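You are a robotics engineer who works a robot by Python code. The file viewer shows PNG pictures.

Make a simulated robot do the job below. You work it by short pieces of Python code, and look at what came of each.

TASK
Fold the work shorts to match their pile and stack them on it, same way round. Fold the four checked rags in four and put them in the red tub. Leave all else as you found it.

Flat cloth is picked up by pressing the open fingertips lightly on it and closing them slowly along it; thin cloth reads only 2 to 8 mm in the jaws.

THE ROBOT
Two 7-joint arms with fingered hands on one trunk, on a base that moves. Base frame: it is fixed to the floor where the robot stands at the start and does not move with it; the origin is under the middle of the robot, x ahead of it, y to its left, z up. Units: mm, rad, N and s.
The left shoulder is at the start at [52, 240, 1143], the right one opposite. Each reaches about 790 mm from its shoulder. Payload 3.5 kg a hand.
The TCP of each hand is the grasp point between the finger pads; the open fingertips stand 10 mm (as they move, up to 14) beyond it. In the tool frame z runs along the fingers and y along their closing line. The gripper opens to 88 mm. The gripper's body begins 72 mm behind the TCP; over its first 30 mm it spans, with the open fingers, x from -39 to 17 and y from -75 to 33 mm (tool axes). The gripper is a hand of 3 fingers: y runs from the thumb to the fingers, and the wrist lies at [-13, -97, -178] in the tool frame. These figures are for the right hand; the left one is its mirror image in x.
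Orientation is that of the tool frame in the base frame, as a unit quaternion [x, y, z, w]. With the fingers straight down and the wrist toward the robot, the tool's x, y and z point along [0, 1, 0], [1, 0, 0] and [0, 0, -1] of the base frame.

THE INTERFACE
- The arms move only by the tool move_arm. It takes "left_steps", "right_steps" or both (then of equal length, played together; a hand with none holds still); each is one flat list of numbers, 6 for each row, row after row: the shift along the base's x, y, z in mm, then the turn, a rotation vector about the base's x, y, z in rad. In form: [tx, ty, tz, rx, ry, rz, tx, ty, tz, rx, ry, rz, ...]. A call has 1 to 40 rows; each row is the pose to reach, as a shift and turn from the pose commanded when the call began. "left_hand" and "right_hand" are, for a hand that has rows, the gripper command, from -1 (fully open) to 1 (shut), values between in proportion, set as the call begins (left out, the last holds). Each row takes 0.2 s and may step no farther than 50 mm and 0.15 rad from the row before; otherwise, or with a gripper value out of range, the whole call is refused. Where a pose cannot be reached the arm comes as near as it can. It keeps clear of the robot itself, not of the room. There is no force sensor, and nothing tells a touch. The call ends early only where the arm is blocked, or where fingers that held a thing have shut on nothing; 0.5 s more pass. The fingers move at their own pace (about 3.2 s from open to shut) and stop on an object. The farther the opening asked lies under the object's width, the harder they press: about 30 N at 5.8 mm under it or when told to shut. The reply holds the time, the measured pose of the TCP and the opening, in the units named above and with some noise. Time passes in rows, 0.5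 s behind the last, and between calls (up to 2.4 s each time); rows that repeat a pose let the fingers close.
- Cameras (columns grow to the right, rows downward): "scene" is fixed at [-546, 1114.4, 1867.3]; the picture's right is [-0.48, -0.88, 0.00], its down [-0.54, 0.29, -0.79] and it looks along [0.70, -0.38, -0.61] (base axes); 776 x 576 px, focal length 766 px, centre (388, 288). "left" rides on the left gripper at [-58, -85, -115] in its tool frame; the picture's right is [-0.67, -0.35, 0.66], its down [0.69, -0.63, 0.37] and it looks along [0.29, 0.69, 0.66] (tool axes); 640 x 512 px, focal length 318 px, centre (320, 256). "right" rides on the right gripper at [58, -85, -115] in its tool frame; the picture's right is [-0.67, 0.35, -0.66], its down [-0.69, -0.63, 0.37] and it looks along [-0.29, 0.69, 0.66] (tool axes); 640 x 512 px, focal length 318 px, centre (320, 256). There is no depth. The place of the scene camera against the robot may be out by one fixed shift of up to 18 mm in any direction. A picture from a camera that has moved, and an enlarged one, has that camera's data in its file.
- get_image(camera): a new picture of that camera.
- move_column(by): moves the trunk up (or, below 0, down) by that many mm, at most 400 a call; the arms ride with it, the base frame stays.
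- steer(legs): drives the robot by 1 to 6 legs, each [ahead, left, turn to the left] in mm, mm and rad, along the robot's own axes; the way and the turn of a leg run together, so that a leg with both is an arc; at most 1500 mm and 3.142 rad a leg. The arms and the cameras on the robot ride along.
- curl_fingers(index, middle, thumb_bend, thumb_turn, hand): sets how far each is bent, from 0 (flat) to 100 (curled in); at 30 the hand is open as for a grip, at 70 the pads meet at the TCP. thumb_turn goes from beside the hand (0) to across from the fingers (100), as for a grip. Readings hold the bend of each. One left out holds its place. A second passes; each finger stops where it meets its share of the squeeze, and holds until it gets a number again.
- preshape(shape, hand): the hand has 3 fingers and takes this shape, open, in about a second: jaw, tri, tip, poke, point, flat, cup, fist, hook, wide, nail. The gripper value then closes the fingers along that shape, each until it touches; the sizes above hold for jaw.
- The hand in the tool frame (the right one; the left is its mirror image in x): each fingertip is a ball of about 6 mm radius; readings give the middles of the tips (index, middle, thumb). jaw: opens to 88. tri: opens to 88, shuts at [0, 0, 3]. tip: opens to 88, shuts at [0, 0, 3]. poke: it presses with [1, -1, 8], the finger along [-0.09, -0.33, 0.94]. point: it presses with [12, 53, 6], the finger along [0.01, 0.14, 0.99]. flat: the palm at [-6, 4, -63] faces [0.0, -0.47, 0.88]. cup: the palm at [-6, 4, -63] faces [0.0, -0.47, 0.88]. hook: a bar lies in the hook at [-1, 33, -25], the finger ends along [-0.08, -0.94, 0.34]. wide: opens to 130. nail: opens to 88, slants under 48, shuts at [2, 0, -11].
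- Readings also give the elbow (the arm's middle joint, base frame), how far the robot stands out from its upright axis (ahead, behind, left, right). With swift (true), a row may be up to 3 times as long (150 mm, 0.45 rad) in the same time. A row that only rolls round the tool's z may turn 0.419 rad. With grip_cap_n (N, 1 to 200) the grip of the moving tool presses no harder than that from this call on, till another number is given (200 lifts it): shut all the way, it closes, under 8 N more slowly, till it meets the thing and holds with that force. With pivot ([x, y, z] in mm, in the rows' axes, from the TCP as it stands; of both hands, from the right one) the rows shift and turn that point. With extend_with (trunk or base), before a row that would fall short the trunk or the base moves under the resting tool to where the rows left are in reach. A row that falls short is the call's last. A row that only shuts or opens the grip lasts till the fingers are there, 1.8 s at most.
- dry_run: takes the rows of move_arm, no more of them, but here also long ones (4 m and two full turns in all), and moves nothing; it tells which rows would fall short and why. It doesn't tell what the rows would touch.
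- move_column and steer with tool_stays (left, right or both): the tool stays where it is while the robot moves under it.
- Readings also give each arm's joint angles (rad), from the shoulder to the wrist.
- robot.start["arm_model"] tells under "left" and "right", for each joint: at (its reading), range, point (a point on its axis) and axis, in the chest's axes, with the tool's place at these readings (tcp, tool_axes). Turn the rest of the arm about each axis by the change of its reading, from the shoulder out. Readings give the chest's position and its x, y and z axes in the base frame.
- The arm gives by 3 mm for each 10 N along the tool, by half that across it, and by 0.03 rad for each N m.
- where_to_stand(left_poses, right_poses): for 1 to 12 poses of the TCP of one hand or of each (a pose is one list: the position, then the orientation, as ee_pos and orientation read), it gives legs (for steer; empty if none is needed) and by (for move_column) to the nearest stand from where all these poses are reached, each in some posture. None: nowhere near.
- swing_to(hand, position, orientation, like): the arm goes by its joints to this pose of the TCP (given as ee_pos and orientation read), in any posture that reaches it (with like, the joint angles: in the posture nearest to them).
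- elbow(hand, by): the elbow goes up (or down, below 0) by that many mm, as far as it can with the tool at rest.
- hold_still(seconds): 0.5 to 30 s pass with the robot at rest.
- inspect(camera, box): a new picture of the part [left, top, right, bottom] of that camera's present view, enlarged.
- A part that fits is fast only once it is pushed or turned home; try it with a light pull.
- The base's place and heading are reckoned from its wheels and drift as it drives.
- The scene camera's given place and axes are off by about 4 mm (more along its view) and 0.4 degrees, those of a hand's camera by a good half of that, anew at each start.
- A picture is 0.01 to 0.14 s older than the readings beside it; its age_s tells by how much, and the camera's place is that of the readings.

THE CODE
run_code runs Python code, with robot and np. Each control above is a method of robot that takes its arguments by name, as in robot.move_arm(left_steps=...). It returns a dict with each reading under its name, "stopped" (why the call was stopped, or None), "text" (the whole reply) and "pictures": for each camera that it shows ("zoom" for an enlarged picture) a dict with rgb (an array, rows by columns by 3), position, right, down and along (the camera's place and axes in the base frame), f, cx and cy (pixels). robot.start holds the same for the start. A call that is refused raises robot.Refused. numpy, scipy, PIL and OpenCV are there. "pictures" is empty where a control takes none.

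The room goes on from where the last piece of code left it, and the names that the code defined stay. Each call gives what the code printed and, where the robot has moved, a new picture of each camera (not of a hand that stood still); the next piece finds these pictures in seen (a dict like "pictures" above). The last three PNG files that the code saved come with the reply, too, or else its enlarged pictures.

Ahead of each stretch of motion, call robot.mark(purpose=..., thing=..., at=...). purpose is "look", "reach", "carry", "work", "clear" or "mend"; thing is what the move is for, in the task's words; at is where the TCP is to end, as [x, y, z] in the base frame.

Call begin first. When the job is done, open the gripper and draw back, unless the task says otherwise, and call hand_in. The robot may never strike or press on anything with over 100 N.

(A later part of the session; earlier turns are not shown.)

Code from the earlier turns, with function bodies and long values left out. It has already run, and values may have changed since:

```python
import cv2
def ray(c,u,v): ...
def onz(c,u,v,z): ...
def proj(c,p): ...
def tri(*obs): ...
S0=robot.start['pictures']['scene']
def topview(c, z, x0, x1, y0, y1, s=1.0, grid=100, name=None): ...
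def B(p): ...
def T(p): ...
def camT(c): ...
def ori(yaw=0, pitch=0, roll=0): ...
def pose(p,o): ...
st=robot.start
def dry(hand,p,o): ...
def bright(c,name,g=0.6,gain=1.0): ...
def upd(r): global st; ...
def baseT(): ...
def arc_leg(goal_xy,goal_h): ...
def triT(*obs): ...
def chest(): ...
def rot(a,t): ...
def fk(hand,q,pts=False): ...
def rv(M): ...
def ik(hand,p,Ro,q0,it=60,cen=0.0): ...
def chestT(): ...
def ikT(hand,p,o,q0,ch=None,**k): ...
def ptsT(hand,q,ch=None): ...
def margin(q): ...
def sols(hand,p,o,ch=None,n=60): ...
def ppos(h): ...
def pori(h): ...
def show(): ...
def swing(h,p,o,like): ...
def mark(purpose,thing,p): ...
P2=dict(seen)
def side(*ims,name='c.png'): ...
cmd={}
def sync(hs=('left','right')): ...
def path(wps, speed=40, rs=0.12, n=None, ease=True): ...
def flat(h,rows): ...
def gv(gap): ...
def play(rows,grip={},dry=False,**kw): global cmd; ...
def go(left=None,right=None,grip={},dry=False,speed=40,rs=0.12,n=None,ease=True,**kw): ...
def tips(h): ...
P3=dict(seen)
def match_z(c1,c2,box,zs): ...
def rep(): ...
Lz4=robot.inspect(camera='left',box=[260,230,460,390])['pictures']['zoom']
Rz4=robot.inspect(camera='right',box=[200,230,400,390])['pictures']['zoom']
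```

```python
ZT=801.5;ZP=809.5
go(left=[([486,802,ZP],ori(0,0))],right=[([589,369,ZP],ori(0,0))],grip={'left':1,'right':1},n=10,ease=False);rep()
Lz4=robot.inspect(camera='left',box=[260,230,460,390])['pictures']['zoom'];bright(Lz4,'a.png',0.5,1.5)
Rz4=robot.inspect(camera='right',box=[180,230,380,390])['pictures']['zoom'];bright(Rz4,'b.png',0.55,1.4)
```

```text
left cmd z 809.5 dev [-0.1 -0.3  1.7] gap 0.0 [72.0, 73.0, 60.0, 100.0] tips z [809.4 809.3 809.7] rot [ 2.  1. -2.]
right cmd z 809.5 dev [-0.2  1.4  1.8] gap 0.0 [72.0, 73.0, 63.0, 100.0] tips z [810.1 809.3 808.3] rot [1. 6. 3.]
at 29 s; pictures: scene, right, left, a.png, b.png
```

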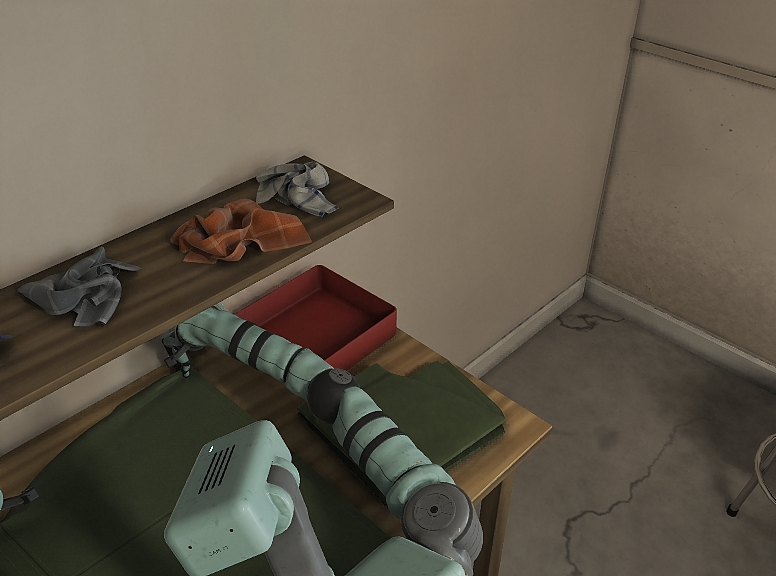

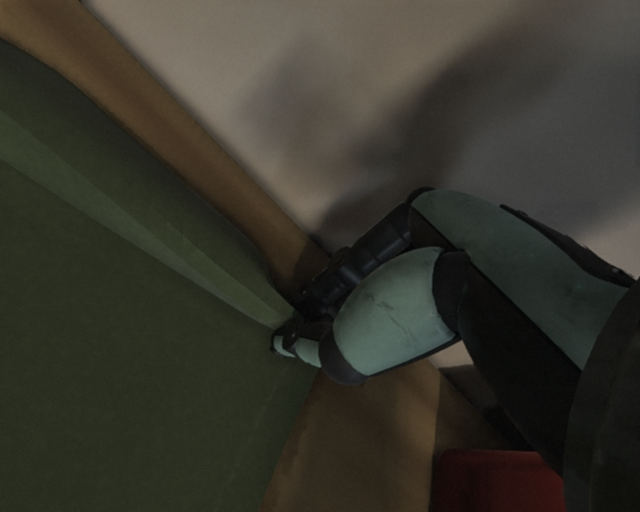

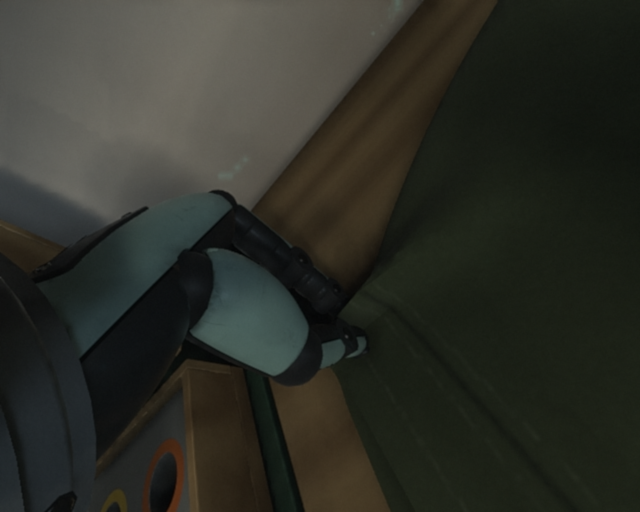

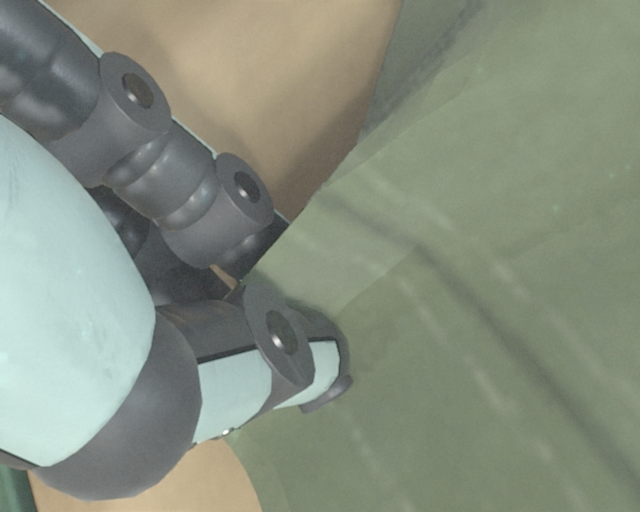

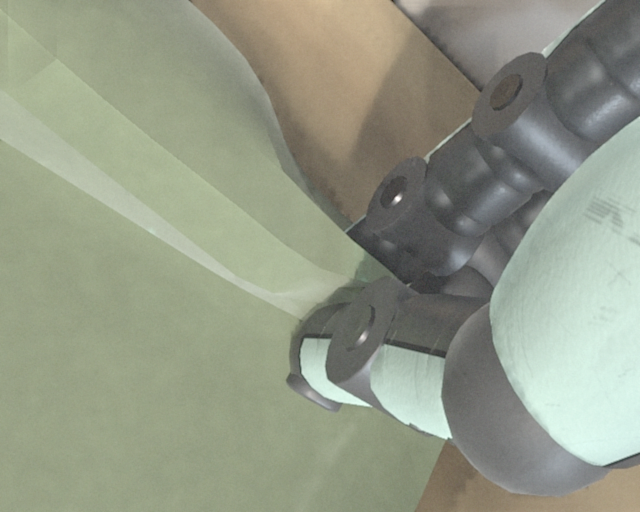

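```python
mark('work','work shorts',[40,369,818])
w=dict(left=[([470,802,845],ori(0,0.15)),([420,802,888],ori(0,0.5))],right=[([560,369,865],ori(0,0.2)),([475,369,940],ori(0,0.5))])
go(**w,dry=True)
go(**w,speed=28);show()
```

```text
DRY every row is in reach
left 
left [420.4 801.4 887.6] yaw,pitch,roll [ 0.   0.5 -0. ] gap 0.0 q [ 1.55  1.38 -0.82  2.12  1.07 -1.47  1.65] elbow [  97. 1056.  951.]
right [474.7 369.6 940.2] yaw,pitch,roll [-0.01  0.5   0.  ] gap 0.0 q [ 1.77  1.28 -0.91  1.85  1.17 -1.44  1.49] elbow [131. 138. 975.]
base (array([-246.2,  577.9]), 0.002) chest [-143.  580.  943.] pitch 0.44 [-47.0, 408.0] t 31.6
at 32 s; pictures: scene, right, left
```

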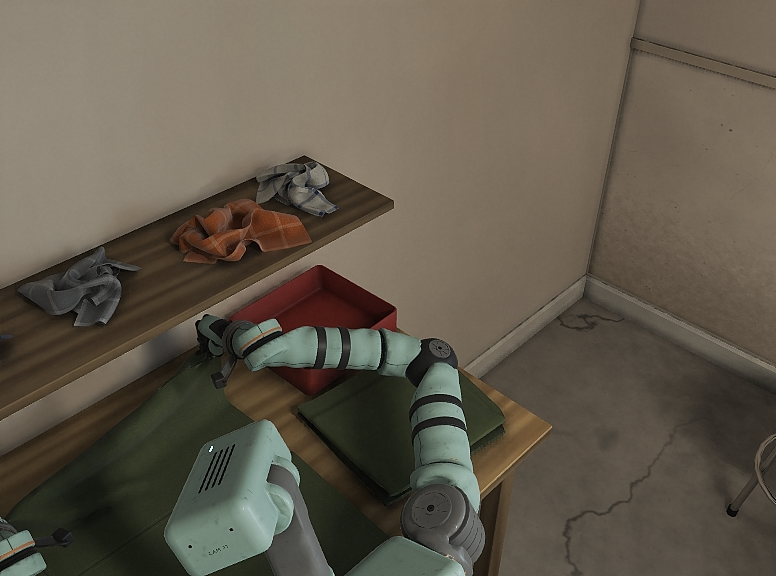

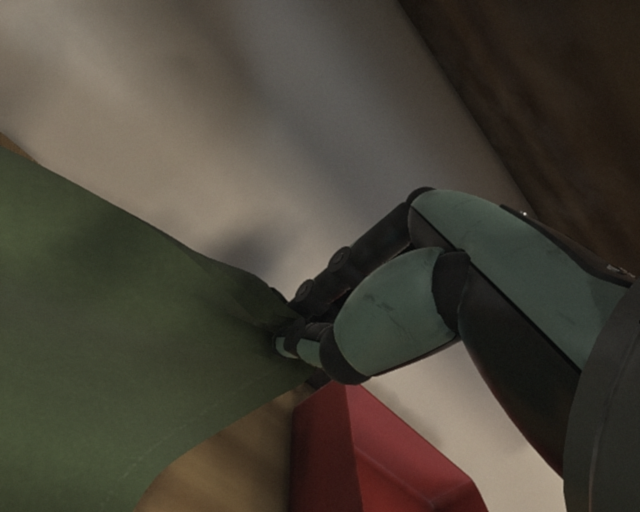

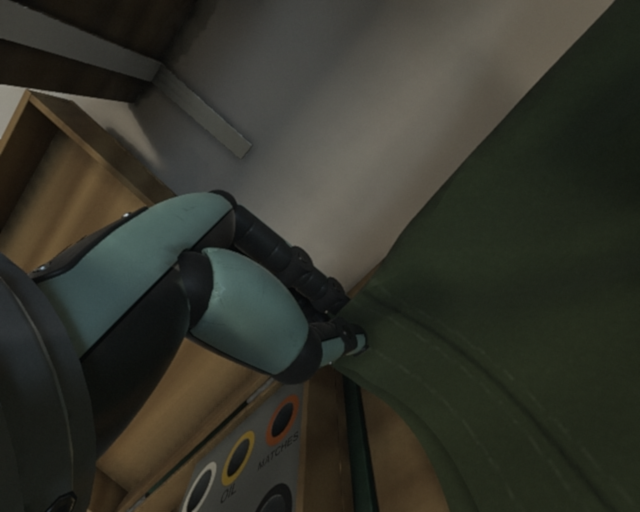

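```python
upd(robot.steer(legs=[[-215,0,0]]));sync();show()
```

```text
left [212.7 799.3 886.6] yaw,pitch,roll [-0.   0.5 -0. ] gap 0.0 q [ 1.55  1.38 -0.82  2.12  1.07 -1.47  1.65] elbow [-111. 1053.  951.]
right [266.9 367.5 939.2] yaw,pitch,roll [-0.01  0.5   0.  ] gap 0.0 q [ 1.77  1.27 -0.91  1.85  1.17 -1.43  1.49] elbow [-78. 136. 975.]
base (array([-453.9,  579.9]), -0.003) chest [-351.  579.  943.] pitch 0.441 [-47.0, 408.0] t 34.0
at 34 s; pictures: scene, right, left
```

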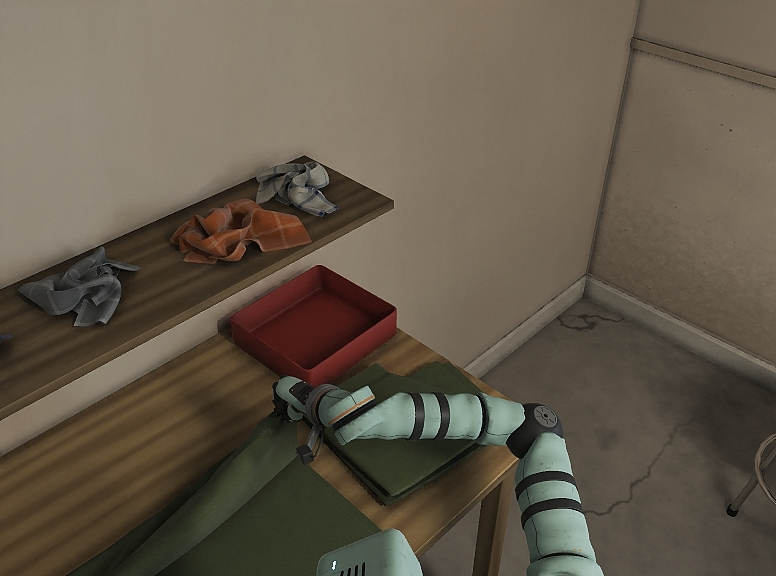

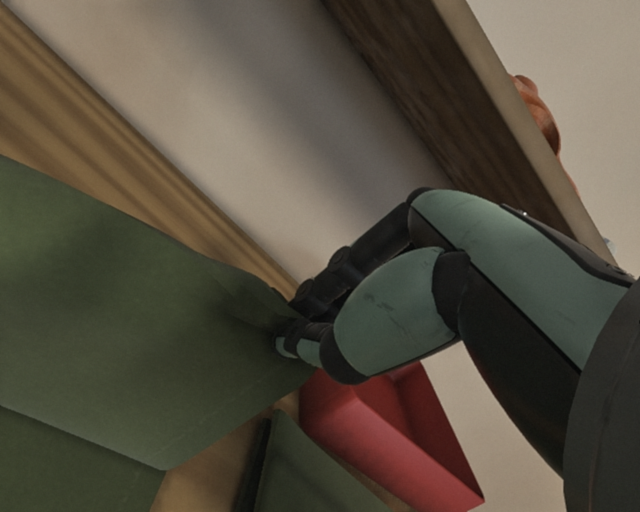

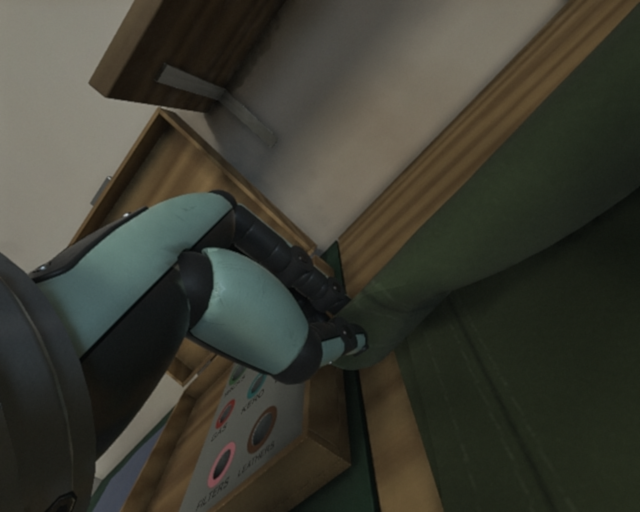

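```python
w=dict(left=[([195,801,885],ori(0,0.5)),([170,801,865],ori(0,0.55)),([150,801,838],ori(0,0.6))],right=[([232,367,1022],ori(0,0.5)),([135,367,972],ori(0,0.55)),([62,367,855],ori(0,0.6))])
r=go(**w,dry=True)
if 'every row' in r['text']:go(**w,speed=28);show()
```

```text
DRY right hand would fall short: row 8, 9, 10 (row 8: joint 4 at its end (1 is at the shoulder); short by 25.0 mm and 0.017 rad; the last pose is in reach with the trunk moved by 50.0 mm; with extend_with the robot looks for a place from which the rows are in reach)
left
at 34 s; pictures: scene
```

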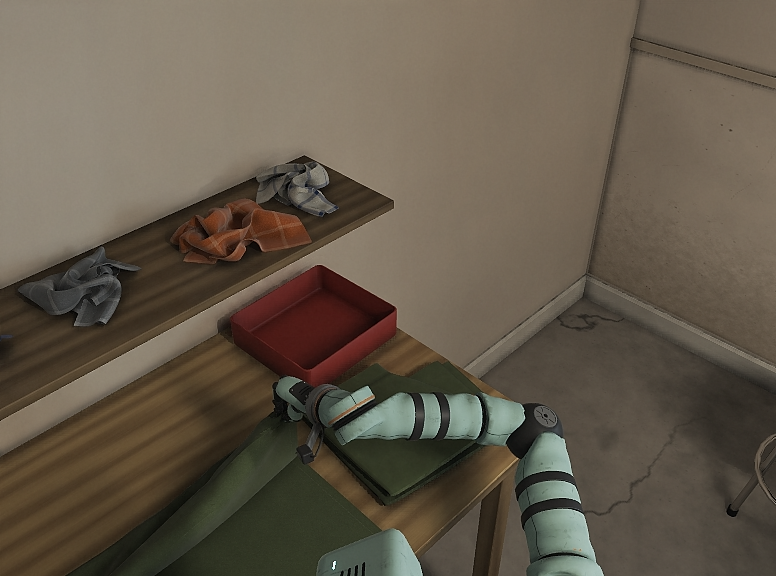

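```python
upd(robot.move_column(by=85,tool_stays='left'));sync();show()
w=dict(left=[([190,801,880],ori(0,0.5)),([168,801,862],ori(0,0.5)),([150,801,838],ori(0,0.5))],right=[([200,367,1012],ori(0,0.5)),([125,367,962],ori(0,0.5)),([62,367,855],ori(0,0.5))])
r=go(**w,dry=True)
if 'every row' in r['text']:go(**w,speed=28);show()
```

```text
left [213.  798.  884.2] yaw,pitch,roll [ 0.    0.5  -0.01] gap 0.0 q [ 1.26  1.18 -0.99  1.93  0.69 -1.24  1.67] elbow [-140. 1037. 1005.]
right [ 268.   368.1 1021.5] yaw,pitch,roll [-0.   0.5 -0. ] gap 0.0 q [ 1.41  0.96 -0.6   1.65  1.   -1.47  1.25] elbow [ -93.  174. 1012.]
base (array([-453.8,  579.9]), -0.003) chest [-397.  579. 1045.] pitch 0.281 [-132.0, 323.0] t 36.2
DRY every row is in reach
left 
dev left [-0.9  0.6  2.9]
dev right [-2.3 -0.6  2.9]
left [149.1 801.6 840.9] yaw,pitch,roll [ 0.   0.5 -0. ] gap 0.0 q [ 1.07  1.24 -0.97  2.14  0.54 -1.33  1.83] elbow [-173. 1059.  984.]
right [ 59.7 366.4 857.9] yaw,pitch,roll [-0.   0.5  0. ] gap 0.0 q [ 0.74  1.18 -0.64  2.48  0.62 -1.67  1.81] elbow [-218.   89.  933.]
base (array([-453.8,  579.9]), -0.003) chest [-398.  579. 1046.] pitch 0.278 [-132.0, 323.0] t 39.9
at 40 s; pictures: scene, right, left
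```

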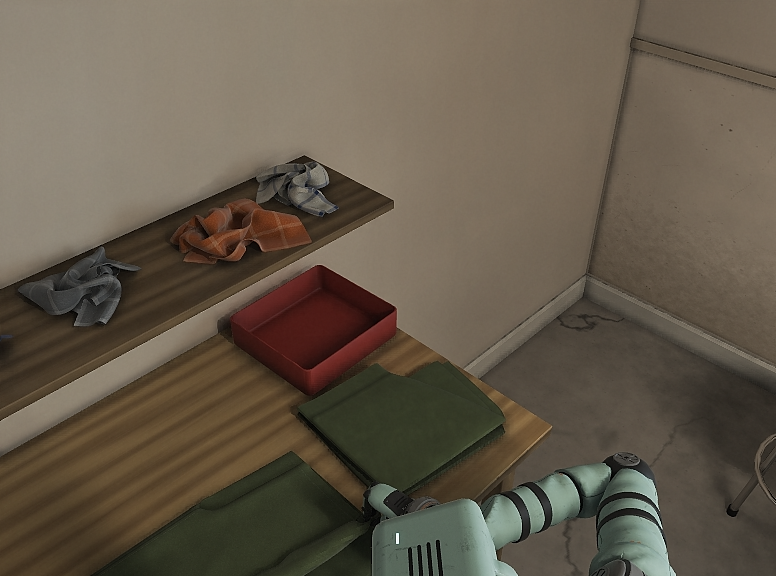

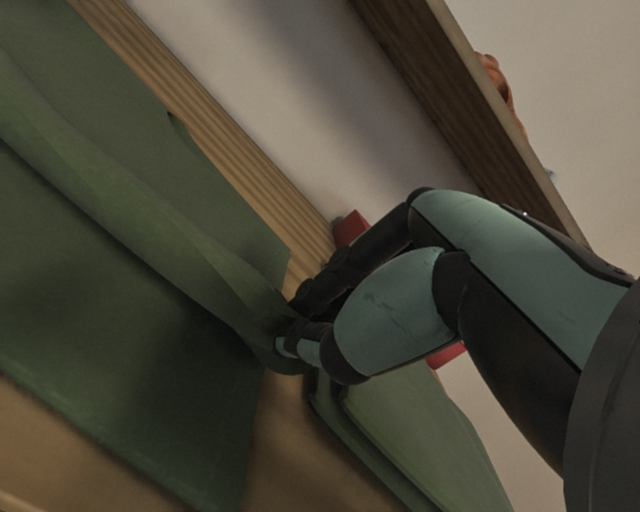

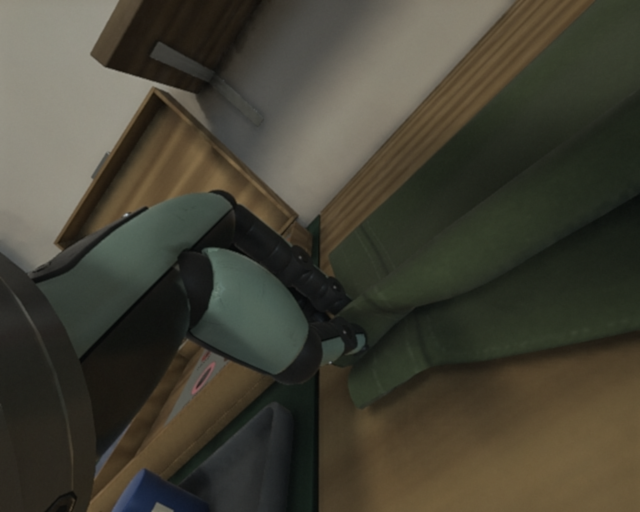

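```python
P4=dict(seen)
SOFF=np.array([-20,-27,0.])
def sceneT(c):
    c=camT(c);c['position']=c['position']+SOFF;return c
def tv(c,z,box,s=1.5,grid=50):
    c=sceneT(c) if np.linalg.norm(np.array(c['position'])-S0['position'])<1 else camT(c)
    return topview(c,z,*box,s,grid=grid)
side(tv(P4['left'],806,(-60,400,480,900),1.3),tv(P4['right'],806,(-60,400,250,700),1.3),name='a.png')
zz=robot.inspect(camera='scene',box=[80,400,420,576])['pictures']['zoom'];bright(zz,'b.png',0.6,1.2)
tv(zz,806,(-60,400,250,850),1.5).save('c.png')
```

```text
at 40 s; pictures: a.png, b.png, c.png
```

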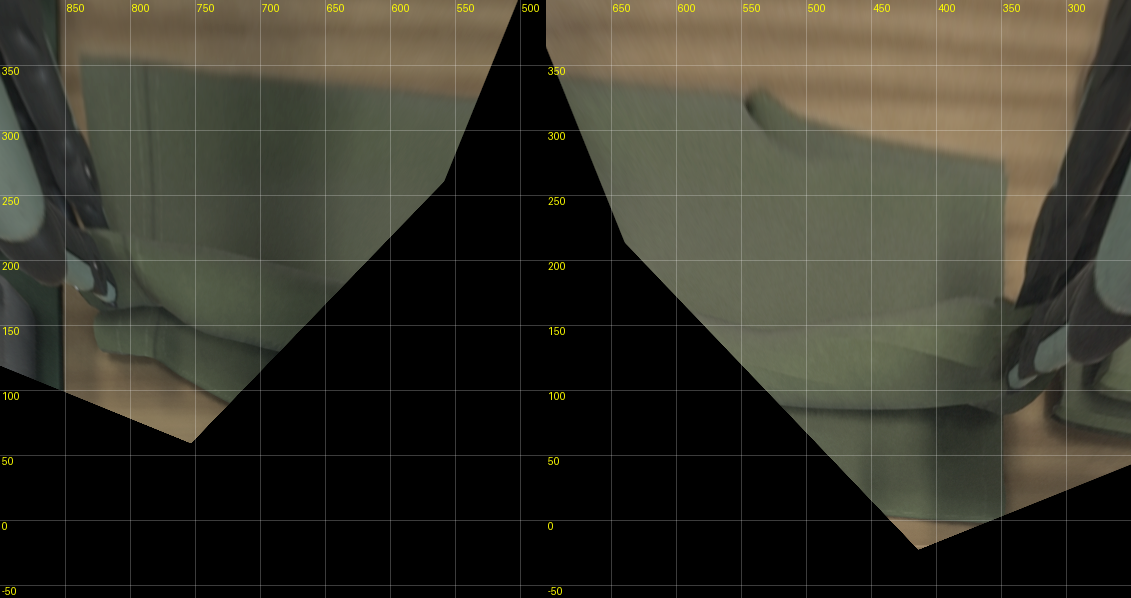

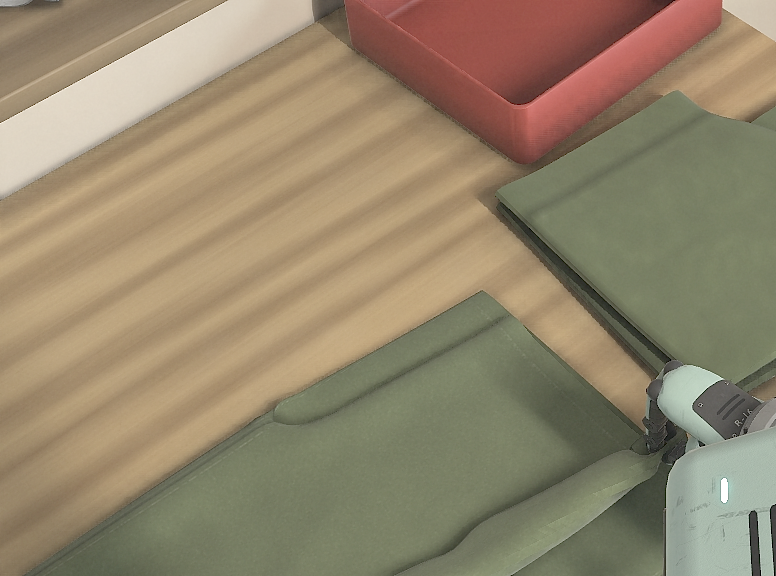

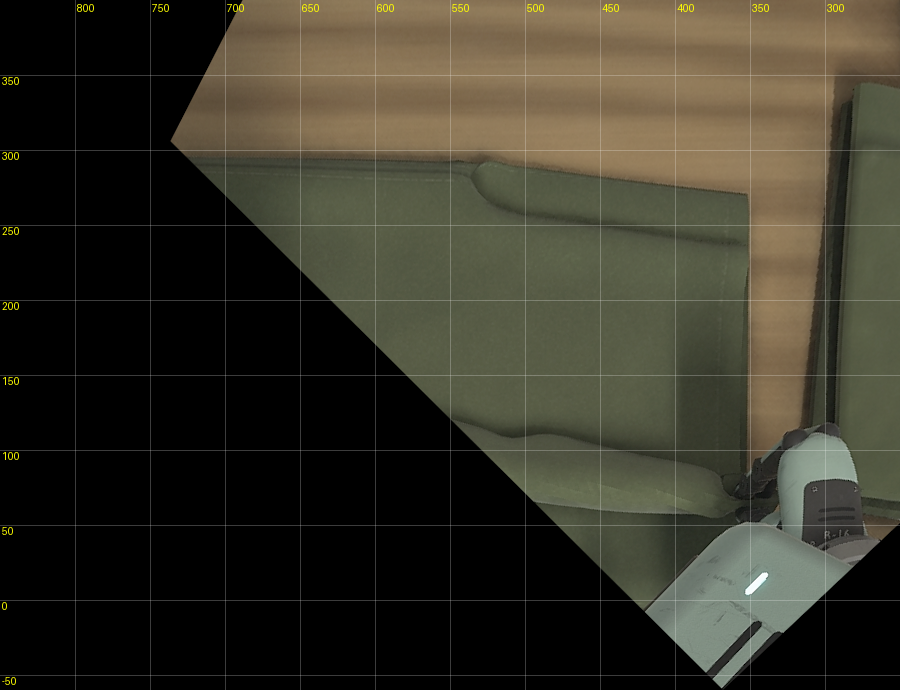

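```python
mark('mend','work shorts',[95,367,828])
w=dict(left=[([165,801,862],ori(0,0.5)),([190,801,882],ori(0,0.5)),([205,801,888],ori(0,0.5))],right=[([135,367,960],ori(0,0.5)),([230,367,1005],ori(0,0.5)),([290,367,1005],ori(0,0.45))])
go(**w,speed=35)
zz=robot.inspect(camera='scene',box=[80,340,420,576])['pictures']['zoom'];bright(zz,'b.png',0.6,1.2)
```

```text
dev left [-0.6  0.3  3.3]
dev right [-1.7  1.3  3.9]
at 43 s; pictures: scene, right, left, b.png
```

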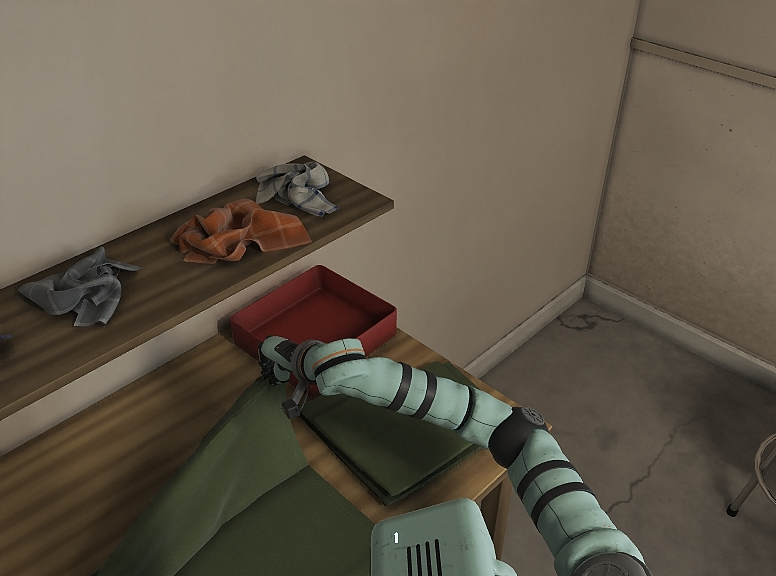

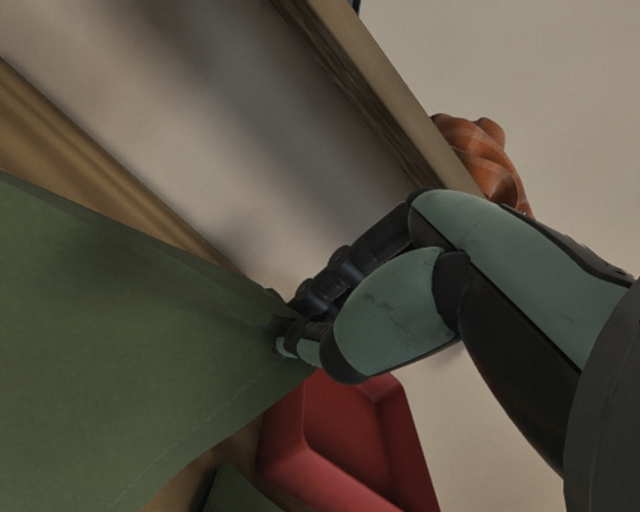

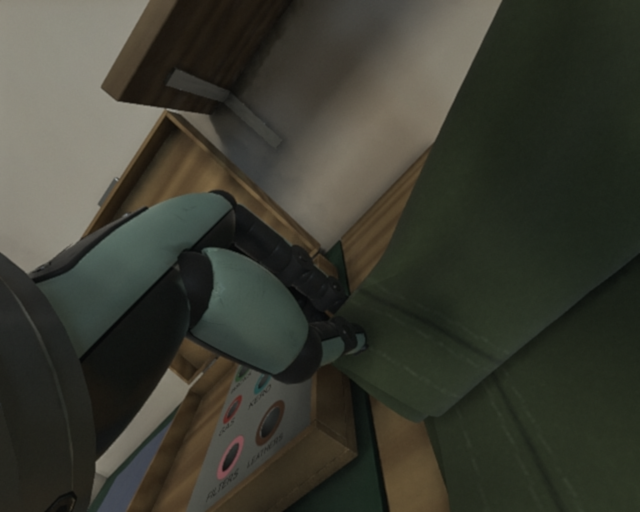

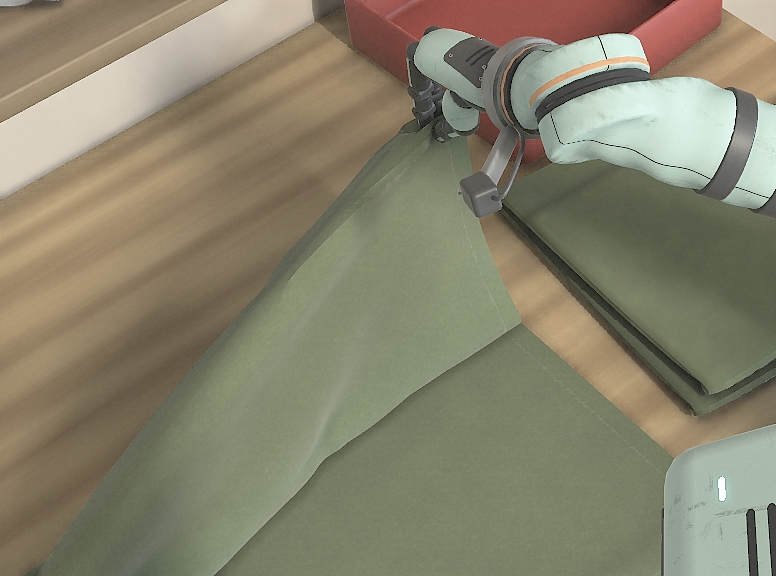

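```python
def sc(c,u,v,z):return onz(sceneT(c),u,v,z).round(1)
def hc(c,u,v,z):return onz(camT(c),u,v,z).round(1)
print(sc(zz,520,322,808),sc(S0,294,451,805))
go(left=[([228,801,897],ori(0,0.5))],right=[([322,367,1020],ori(0,0.5))],speed=20)
zz=robot.inspect(camera='scene',box=[80,320,420,576])['pictures']['zoom'];bright(zz,'b.png',0.6,1.2)
```

```text
[224.  352.3 808. ] [267.1 348.6 805. ]
dev left [-0.8 -0.4  4.4]
dev right [-1.5  1.6  4. ]
at 45 s; pictures: scene, right, left, b.png
```

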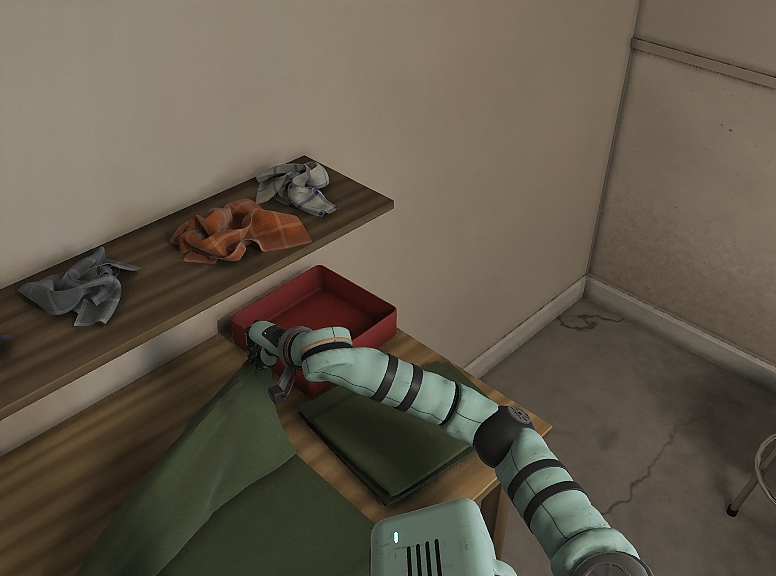

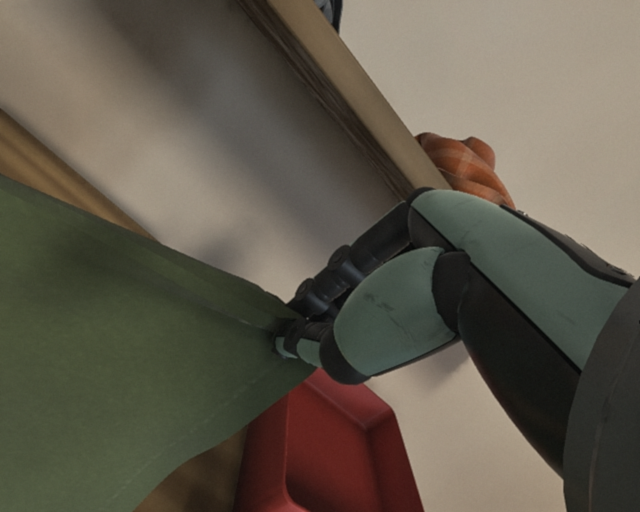

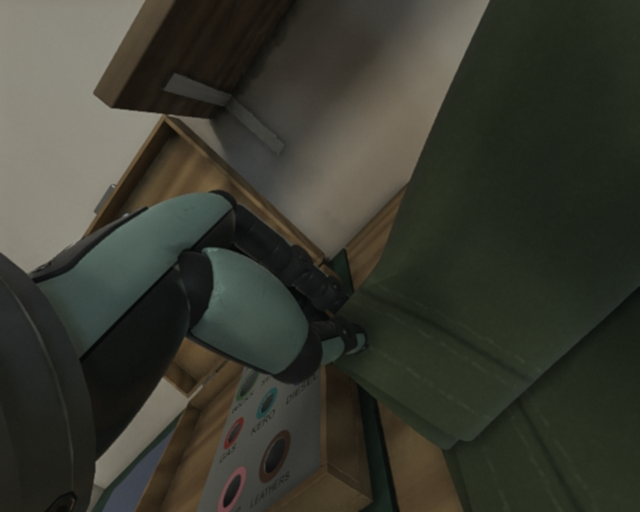

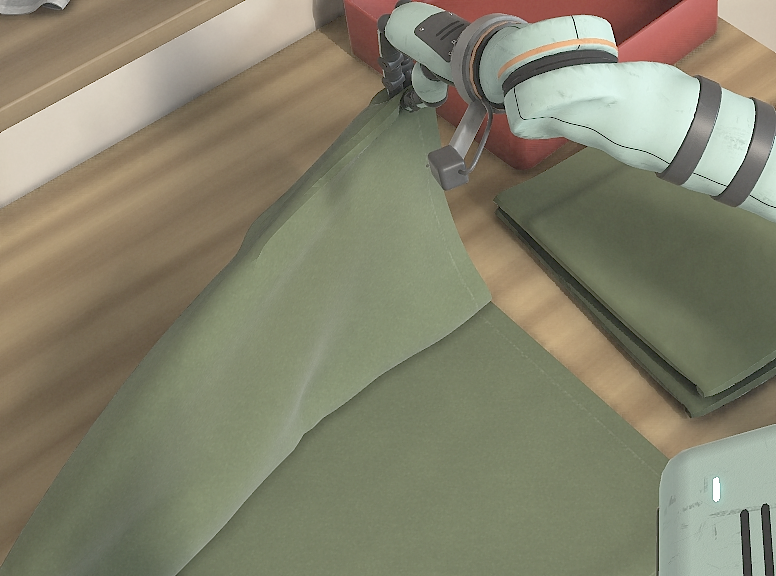

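```python
mark('work','work shorts',[78,367,826])
w=dict(left=[([205,801,886],ori(0,0.5)),([182,801,868],ori(0,0.5)),([163,801,846],ori(0,0.55)),([153,801,824],ori(0,0.6))],right=[([262,366,1008],ori(0,0.5)),([195,366,980],ori(0,0.5)),([130,366,910],ori(0,0.5)),([78,366,826],ori(0,0.55))])
r=go(**w,dry=True)
if 'every row' in r['text']:go(**w,speed=28);show()
zz=robot.inspect(camera='scene',box=[80,400,420,576])['pictures']['zoom'];bright(zz,'b.png',0.6,1.2)
```

```text
DRY every row is in reach
left 
dev left [-0.7  0.8  3.1]
dev right [-1.8 -0.9  3.4]
left [152.3 801.8 827.1] yaw,pitch,roll [-0.   0.6  0. ] gap 0.0 q [ 1.    1.2  -0.99  2.13  0.32 -1.31  1.91] elbow [-179. 1057.  966.]
right [ 76.2 365.1 829.4] yaw,pitch,roll [-0.    0.55 -0.  ] gap 0.0 q [ 0.67  1.12 -0.67  2.39  0.41 -1.53  1.76] elbow [-227.   95.  910.]
base (array([-453.9,  579.9]), -0.003) chest [-399.  579. 1046.] pitch 0.277 [-132.0, 323.0] t 48.5
at 49 s; pictures: scene, right, left, b.png
```

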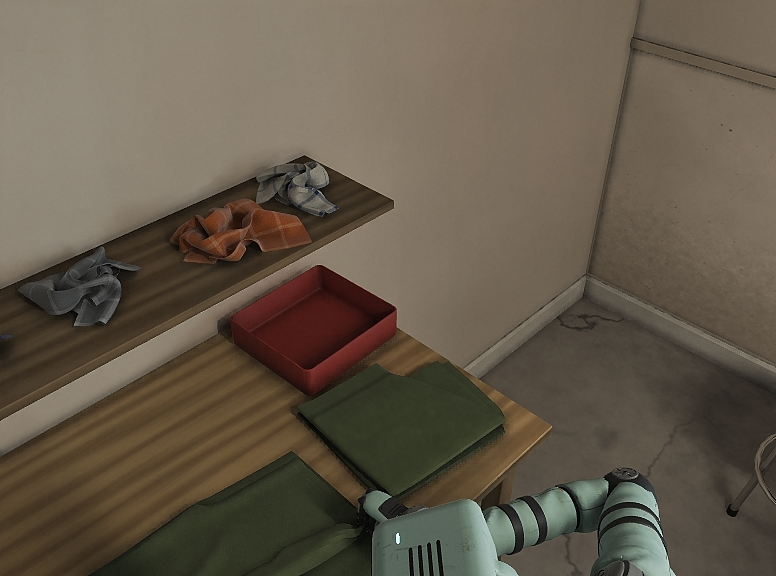

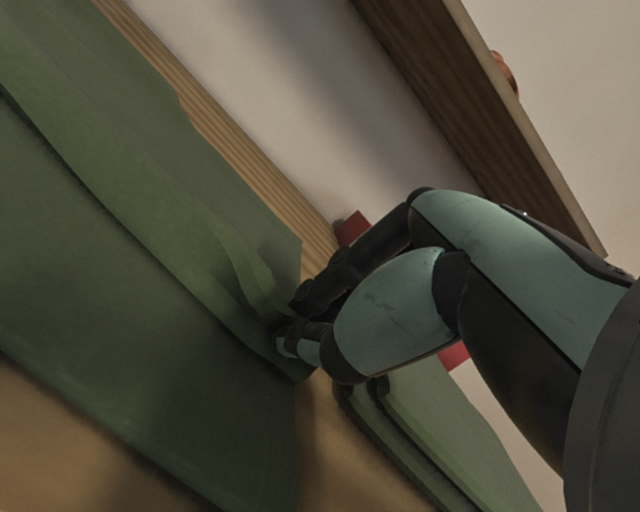

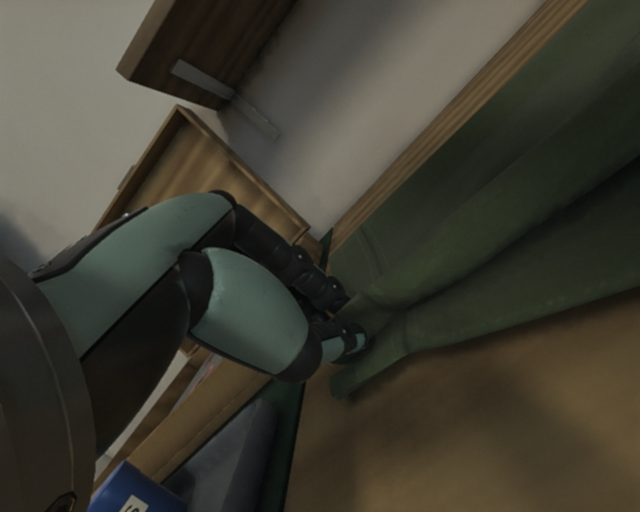

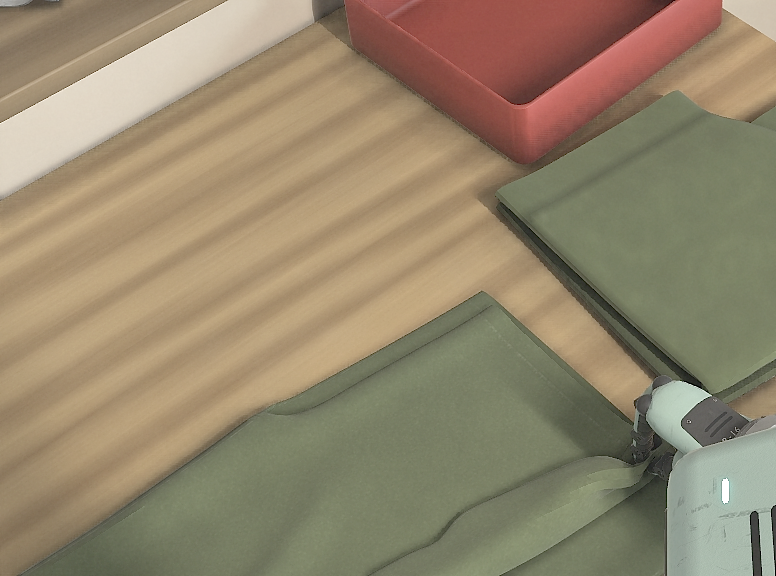

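```python
mark('clear','work shorts',[40,366,850])
go(left=[([148,801,828],ori(0,0.55))],right=[([74,366,829],ori(0,0.5))],grip={'left':gv(26),'right':gv(26)},n=5,ease=False);rep()
zz=robot.inspect(camera='scene',box=[80,400,420,576])['pictures']['zoom'];bright(zz,'b.png',0.6,1.2)
```

```text
dev left [-1.1  1.   3.2]
left cmd z 828.0 dev [-1.1  1.   3.2] gap 27.6 [59.0, 59.0, 57.0, 100.0] tips z [839.  838.9 819.5] rot [-1. -3. -2.]
right cmd z 829.0 dev [-1.3 -0.4  2.3] gap 25.5 [58.0, 59.0, 59.0, 100.0] tips z [837.  838.3 819.3] rot [ 3. -9. -2.]
at 50 s; pictures: scene, right, left, b.png
```

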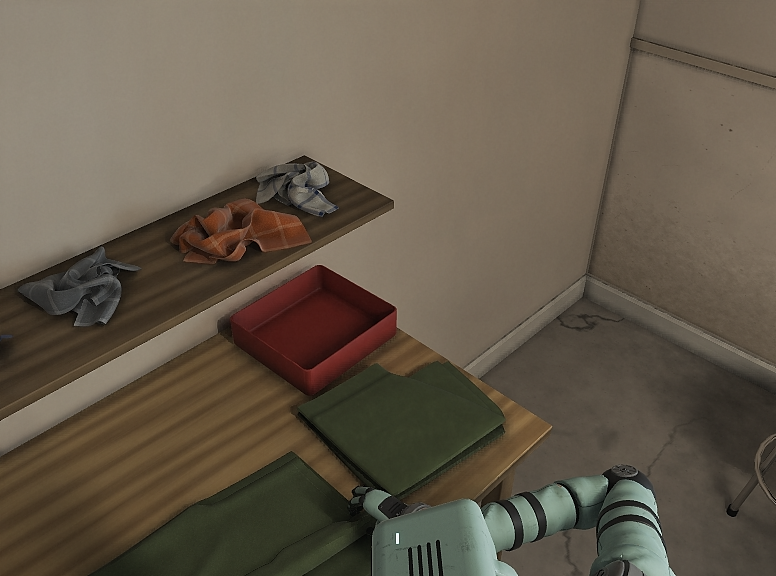

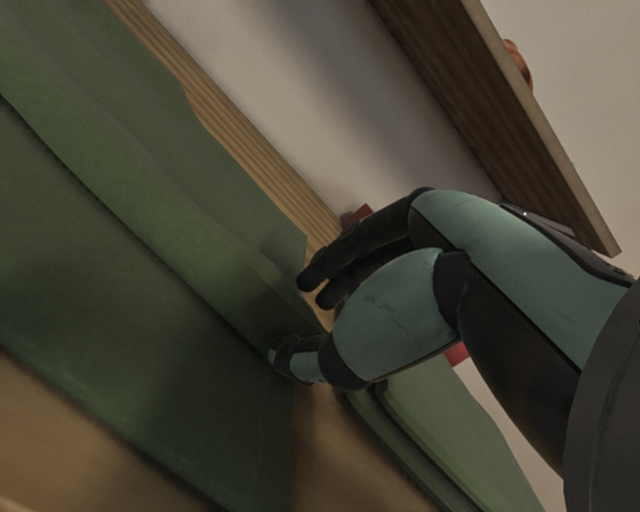

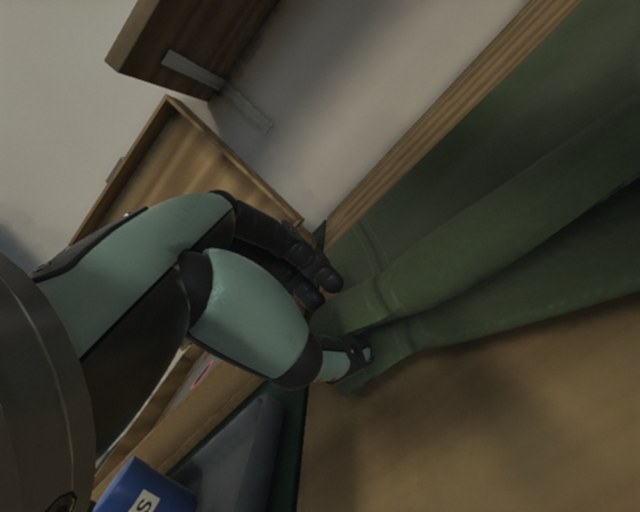

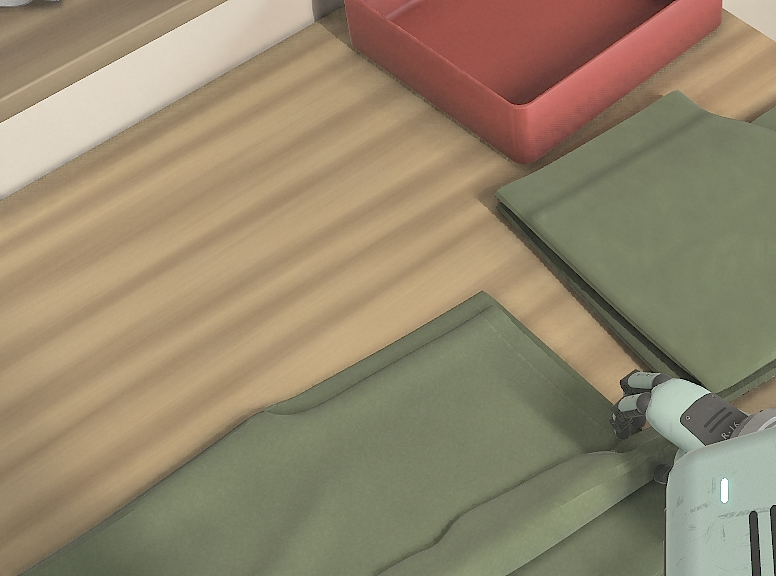

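```python
P5=dict(seen)
zs=robot.inspect(camera='scene',box=[220,480,390,576])['pictures']['zoom']
bright(zs,'a.png',0.6,1.3)
zr=robot.inspect(camera='right',box=[0,80,360,400])['pictures']['zoom'];bright(zr,'b.png',0.55,1.4)
zl=robot.inspect(camera='left',box=[300,130,640,410])['pictures']['zoom'];bright(zl,'c.png',0.5,1.6)
```

```text
at 50 s; pictures: a.png, b.png, c.png
```

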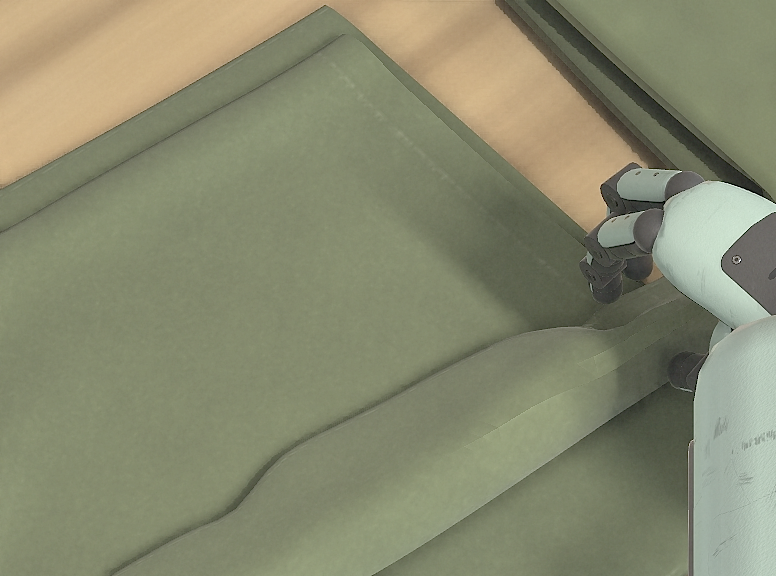

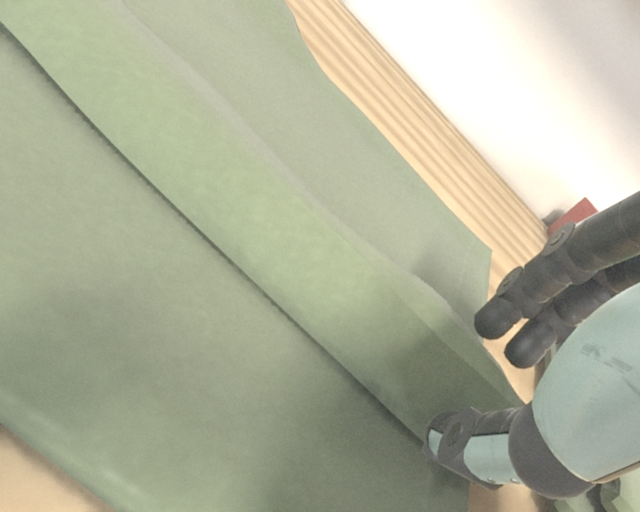

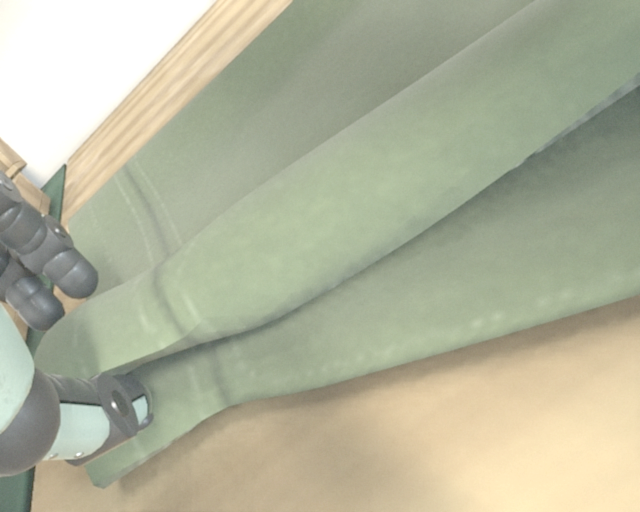

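```python
print('edge scene',[sc(zs,u,v,816) for u,v in[(115,572),(232,512),(285,455),(400,395),(520,333),(600,325),(660,282)]])
print('roll scene',[sc(zs,u,v,815) for u,v in[(380,572),(520,480),(660,388)]])
print('roll bottom right',[hc(zr,u,v,809) for u,v in[(5,35),(150,185),(300,325),(420,440)]])
print('roll top right',[hc(zr,u,v,830) for u,v in[(130,10),(260,140),(340,220),(440,295)]])
print('roll bottom left',[hc(zl,u,v,809) for u,v in[(160,365),(260,328),(420,235),(530,158),(630,92)]])
print('roll top left',[hc(zl,u,v,830) for u,v in[(90,295),(165,260),(260,188),(350,125),(530,5)]])
print('lower edge left',[hc(zl,u,v,803) for u,v in[(103,487),(230,407),(400,365),(630,298)]])
print('lower edge right',[hc(zr,u,v,803) for u,v in[(2,425),(110,510)]])
```

```text
edge scene [array([123.4, 559.7, 816. ]), array([113.8, 518.4, 816. ]), array([118.4, 492. , 816. ]), array([108.9, 448.9, 816. ]), array([ 98.4, 402.6, 816. ]), array([ 81. , 380.3, 816. ]), array([ 79.2, 352.8, 816. ])]
roll scene [array([ 62., 497., 815.]), array([ 55.1, 441.1, 815. ]), array([ 47.9, 382.5, 815. ])]
roll bottom right [array([ 78. , 511.1, 809. ]), array([ 69. , 465.2, 809. ]), array([ 64. , 416.2, 809. ]), array([ 58.4, 371.2, 809. ])]
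roll top right [array([ 91.3, 501.1, 830. ]), array([ 87.2, 457.9, 830. ]), array([ 84.4, 428.3, 830. ]), array([ 95.5, 390.1, 830. ])]
roll bottom left [array([150.5, 794.1, 809. ]), array([133.7, 765.1, 809. ]), array([123.3, 728.5, 809. ]), array([120.7, 706.8, 809. ]), array([117.8, 690.6, 809. ])]
roll top left [array([171.1, 799.1, 830. ]), array([151. , 771.7, 830. ]), array([143.9, 743.1, 830. ]), array([136.5, 721.8, 830. ]), array([123.6, 691.1, 830. ])]
lower edge left [array([132.9, 823.4, 803. ]), array([126.4, 781.9, 803. ]), array([106.1, 748. , 803. ]), array([ 90.7, 719. , 803. ])]
lower edge right [array([  5.5, 439.6, 803. ]), array([  3.3, 420. , 803. ])]
at 50 s; pictures: none, as the robot has not moved
```

```python
mark('mend','work shorts',[-25,478,835])
ob=ori(0,-0.35)
w=dict(left=[([150,785,868],ori(0,0.3)),([152,705,868],ori(0,-0.25)),([150,692,835],ob)],right=[([80,385,868],ori(0,0.25)),([108,466,868],ori(0,-0.25)),([110,478,835],ob)])
w2=dict(left=w['left']+[([25,692,834],ob)],right=w['right']+[([-25,478,834],ob)])
r=go(**w2,dry=True)
if 'every row' in r['text']:go(**w,grip={'left':gv(60),'right':gv(60)},speed=30);show();rep()
```

```text
DRY every row is in reach
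left 
dev left [-1.1  0.5  2.9]
left [148.9 692.5 837.9] yaw,pitch,roll [ 0.   -0.35  0.  ] gap 57.6 q [ 1.58  0.82 -1.12  1.51  1.78 -1.78  1.57] elbow [ -62.  931. 1027.]
right [108.8 477.3 837.4] yaw,pitch,roll [-0.01 -0.35 -0.  ] gap 61.2 q [ 1.38  0.74 -0.83  1.7   1.77 -2.12  1.8 ] elbow [-72. 227. 969.]
base (array([-453.9,  579.9]), -0.003) chest [-397.  579. 1046.] pitch 0.279 [-132.0, 323.0] t 52.3
left cmd z 835.0 dev [-1.1  0.5  2.9] gap 57.6 [43.0, 43.0, 45.0, 99.0] tips z [822.6 823.1 849.4] rot [ 5.  3. -1.]
right cmd z 835.0 dev [-1.2 -0.7  2.4] gap 61.2 [43.0, 43.0, 43.0, 99.0] tips z [821.9 822.  847.5] rot [-3. -2. -6.]
at 52 s; pictures: scene, right, left
```

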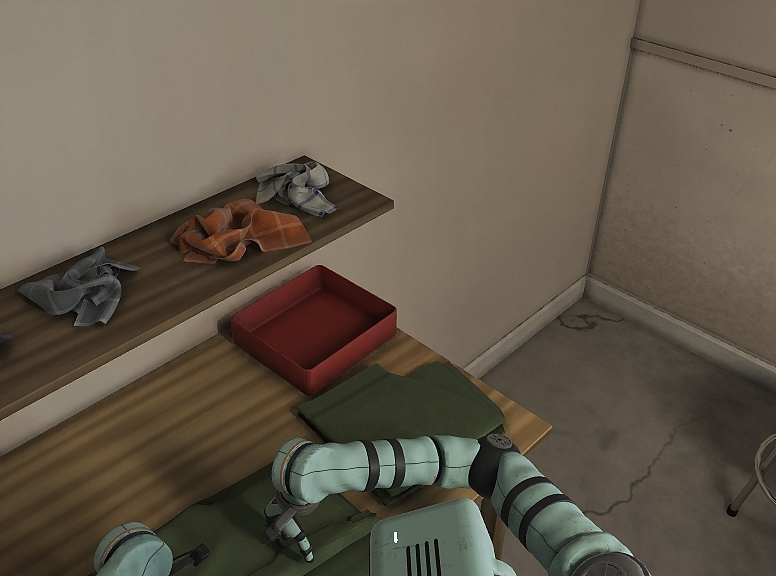

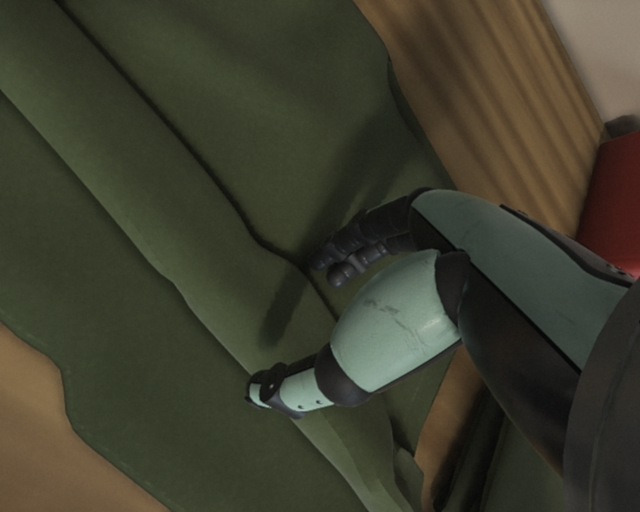

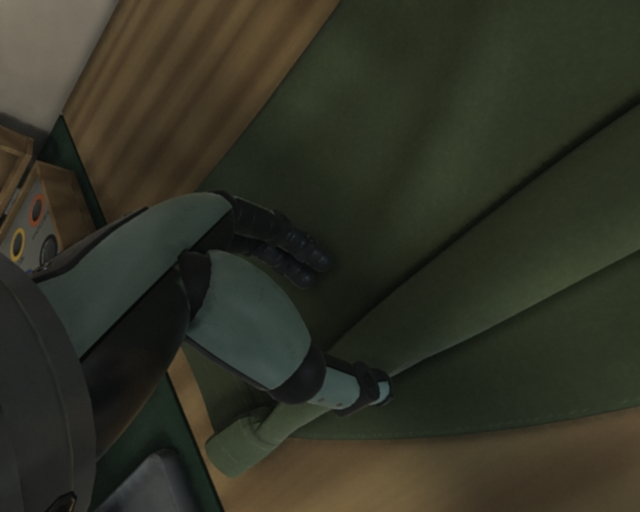

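```python
go(left=[([135,692,832.5],ob),([25,692,831.5],ob)],right=[([95,478,832.5],ob),([-25,478,831.5],ob)],speed=18);rep()
```

```text
dev right [-1.9 -0.9  2.2]
left cmd z 831.5 dev [-1.1  1.1  2.4] gap 57.6 [43.0, 43.0, 45.0, 99.0] tips z [818.7 819.2 845.3] rot [ 4. -0. -0.]
right cmd z 831.5 dev [-1.9 -0.9  2.2] gap 61.2 [43.0, 43.0, 43.0, 99.0] tips z [817.3 818.4 843.7] rot [-2. -4. -6.]
at 55 s; pictures: scene, right, left
```

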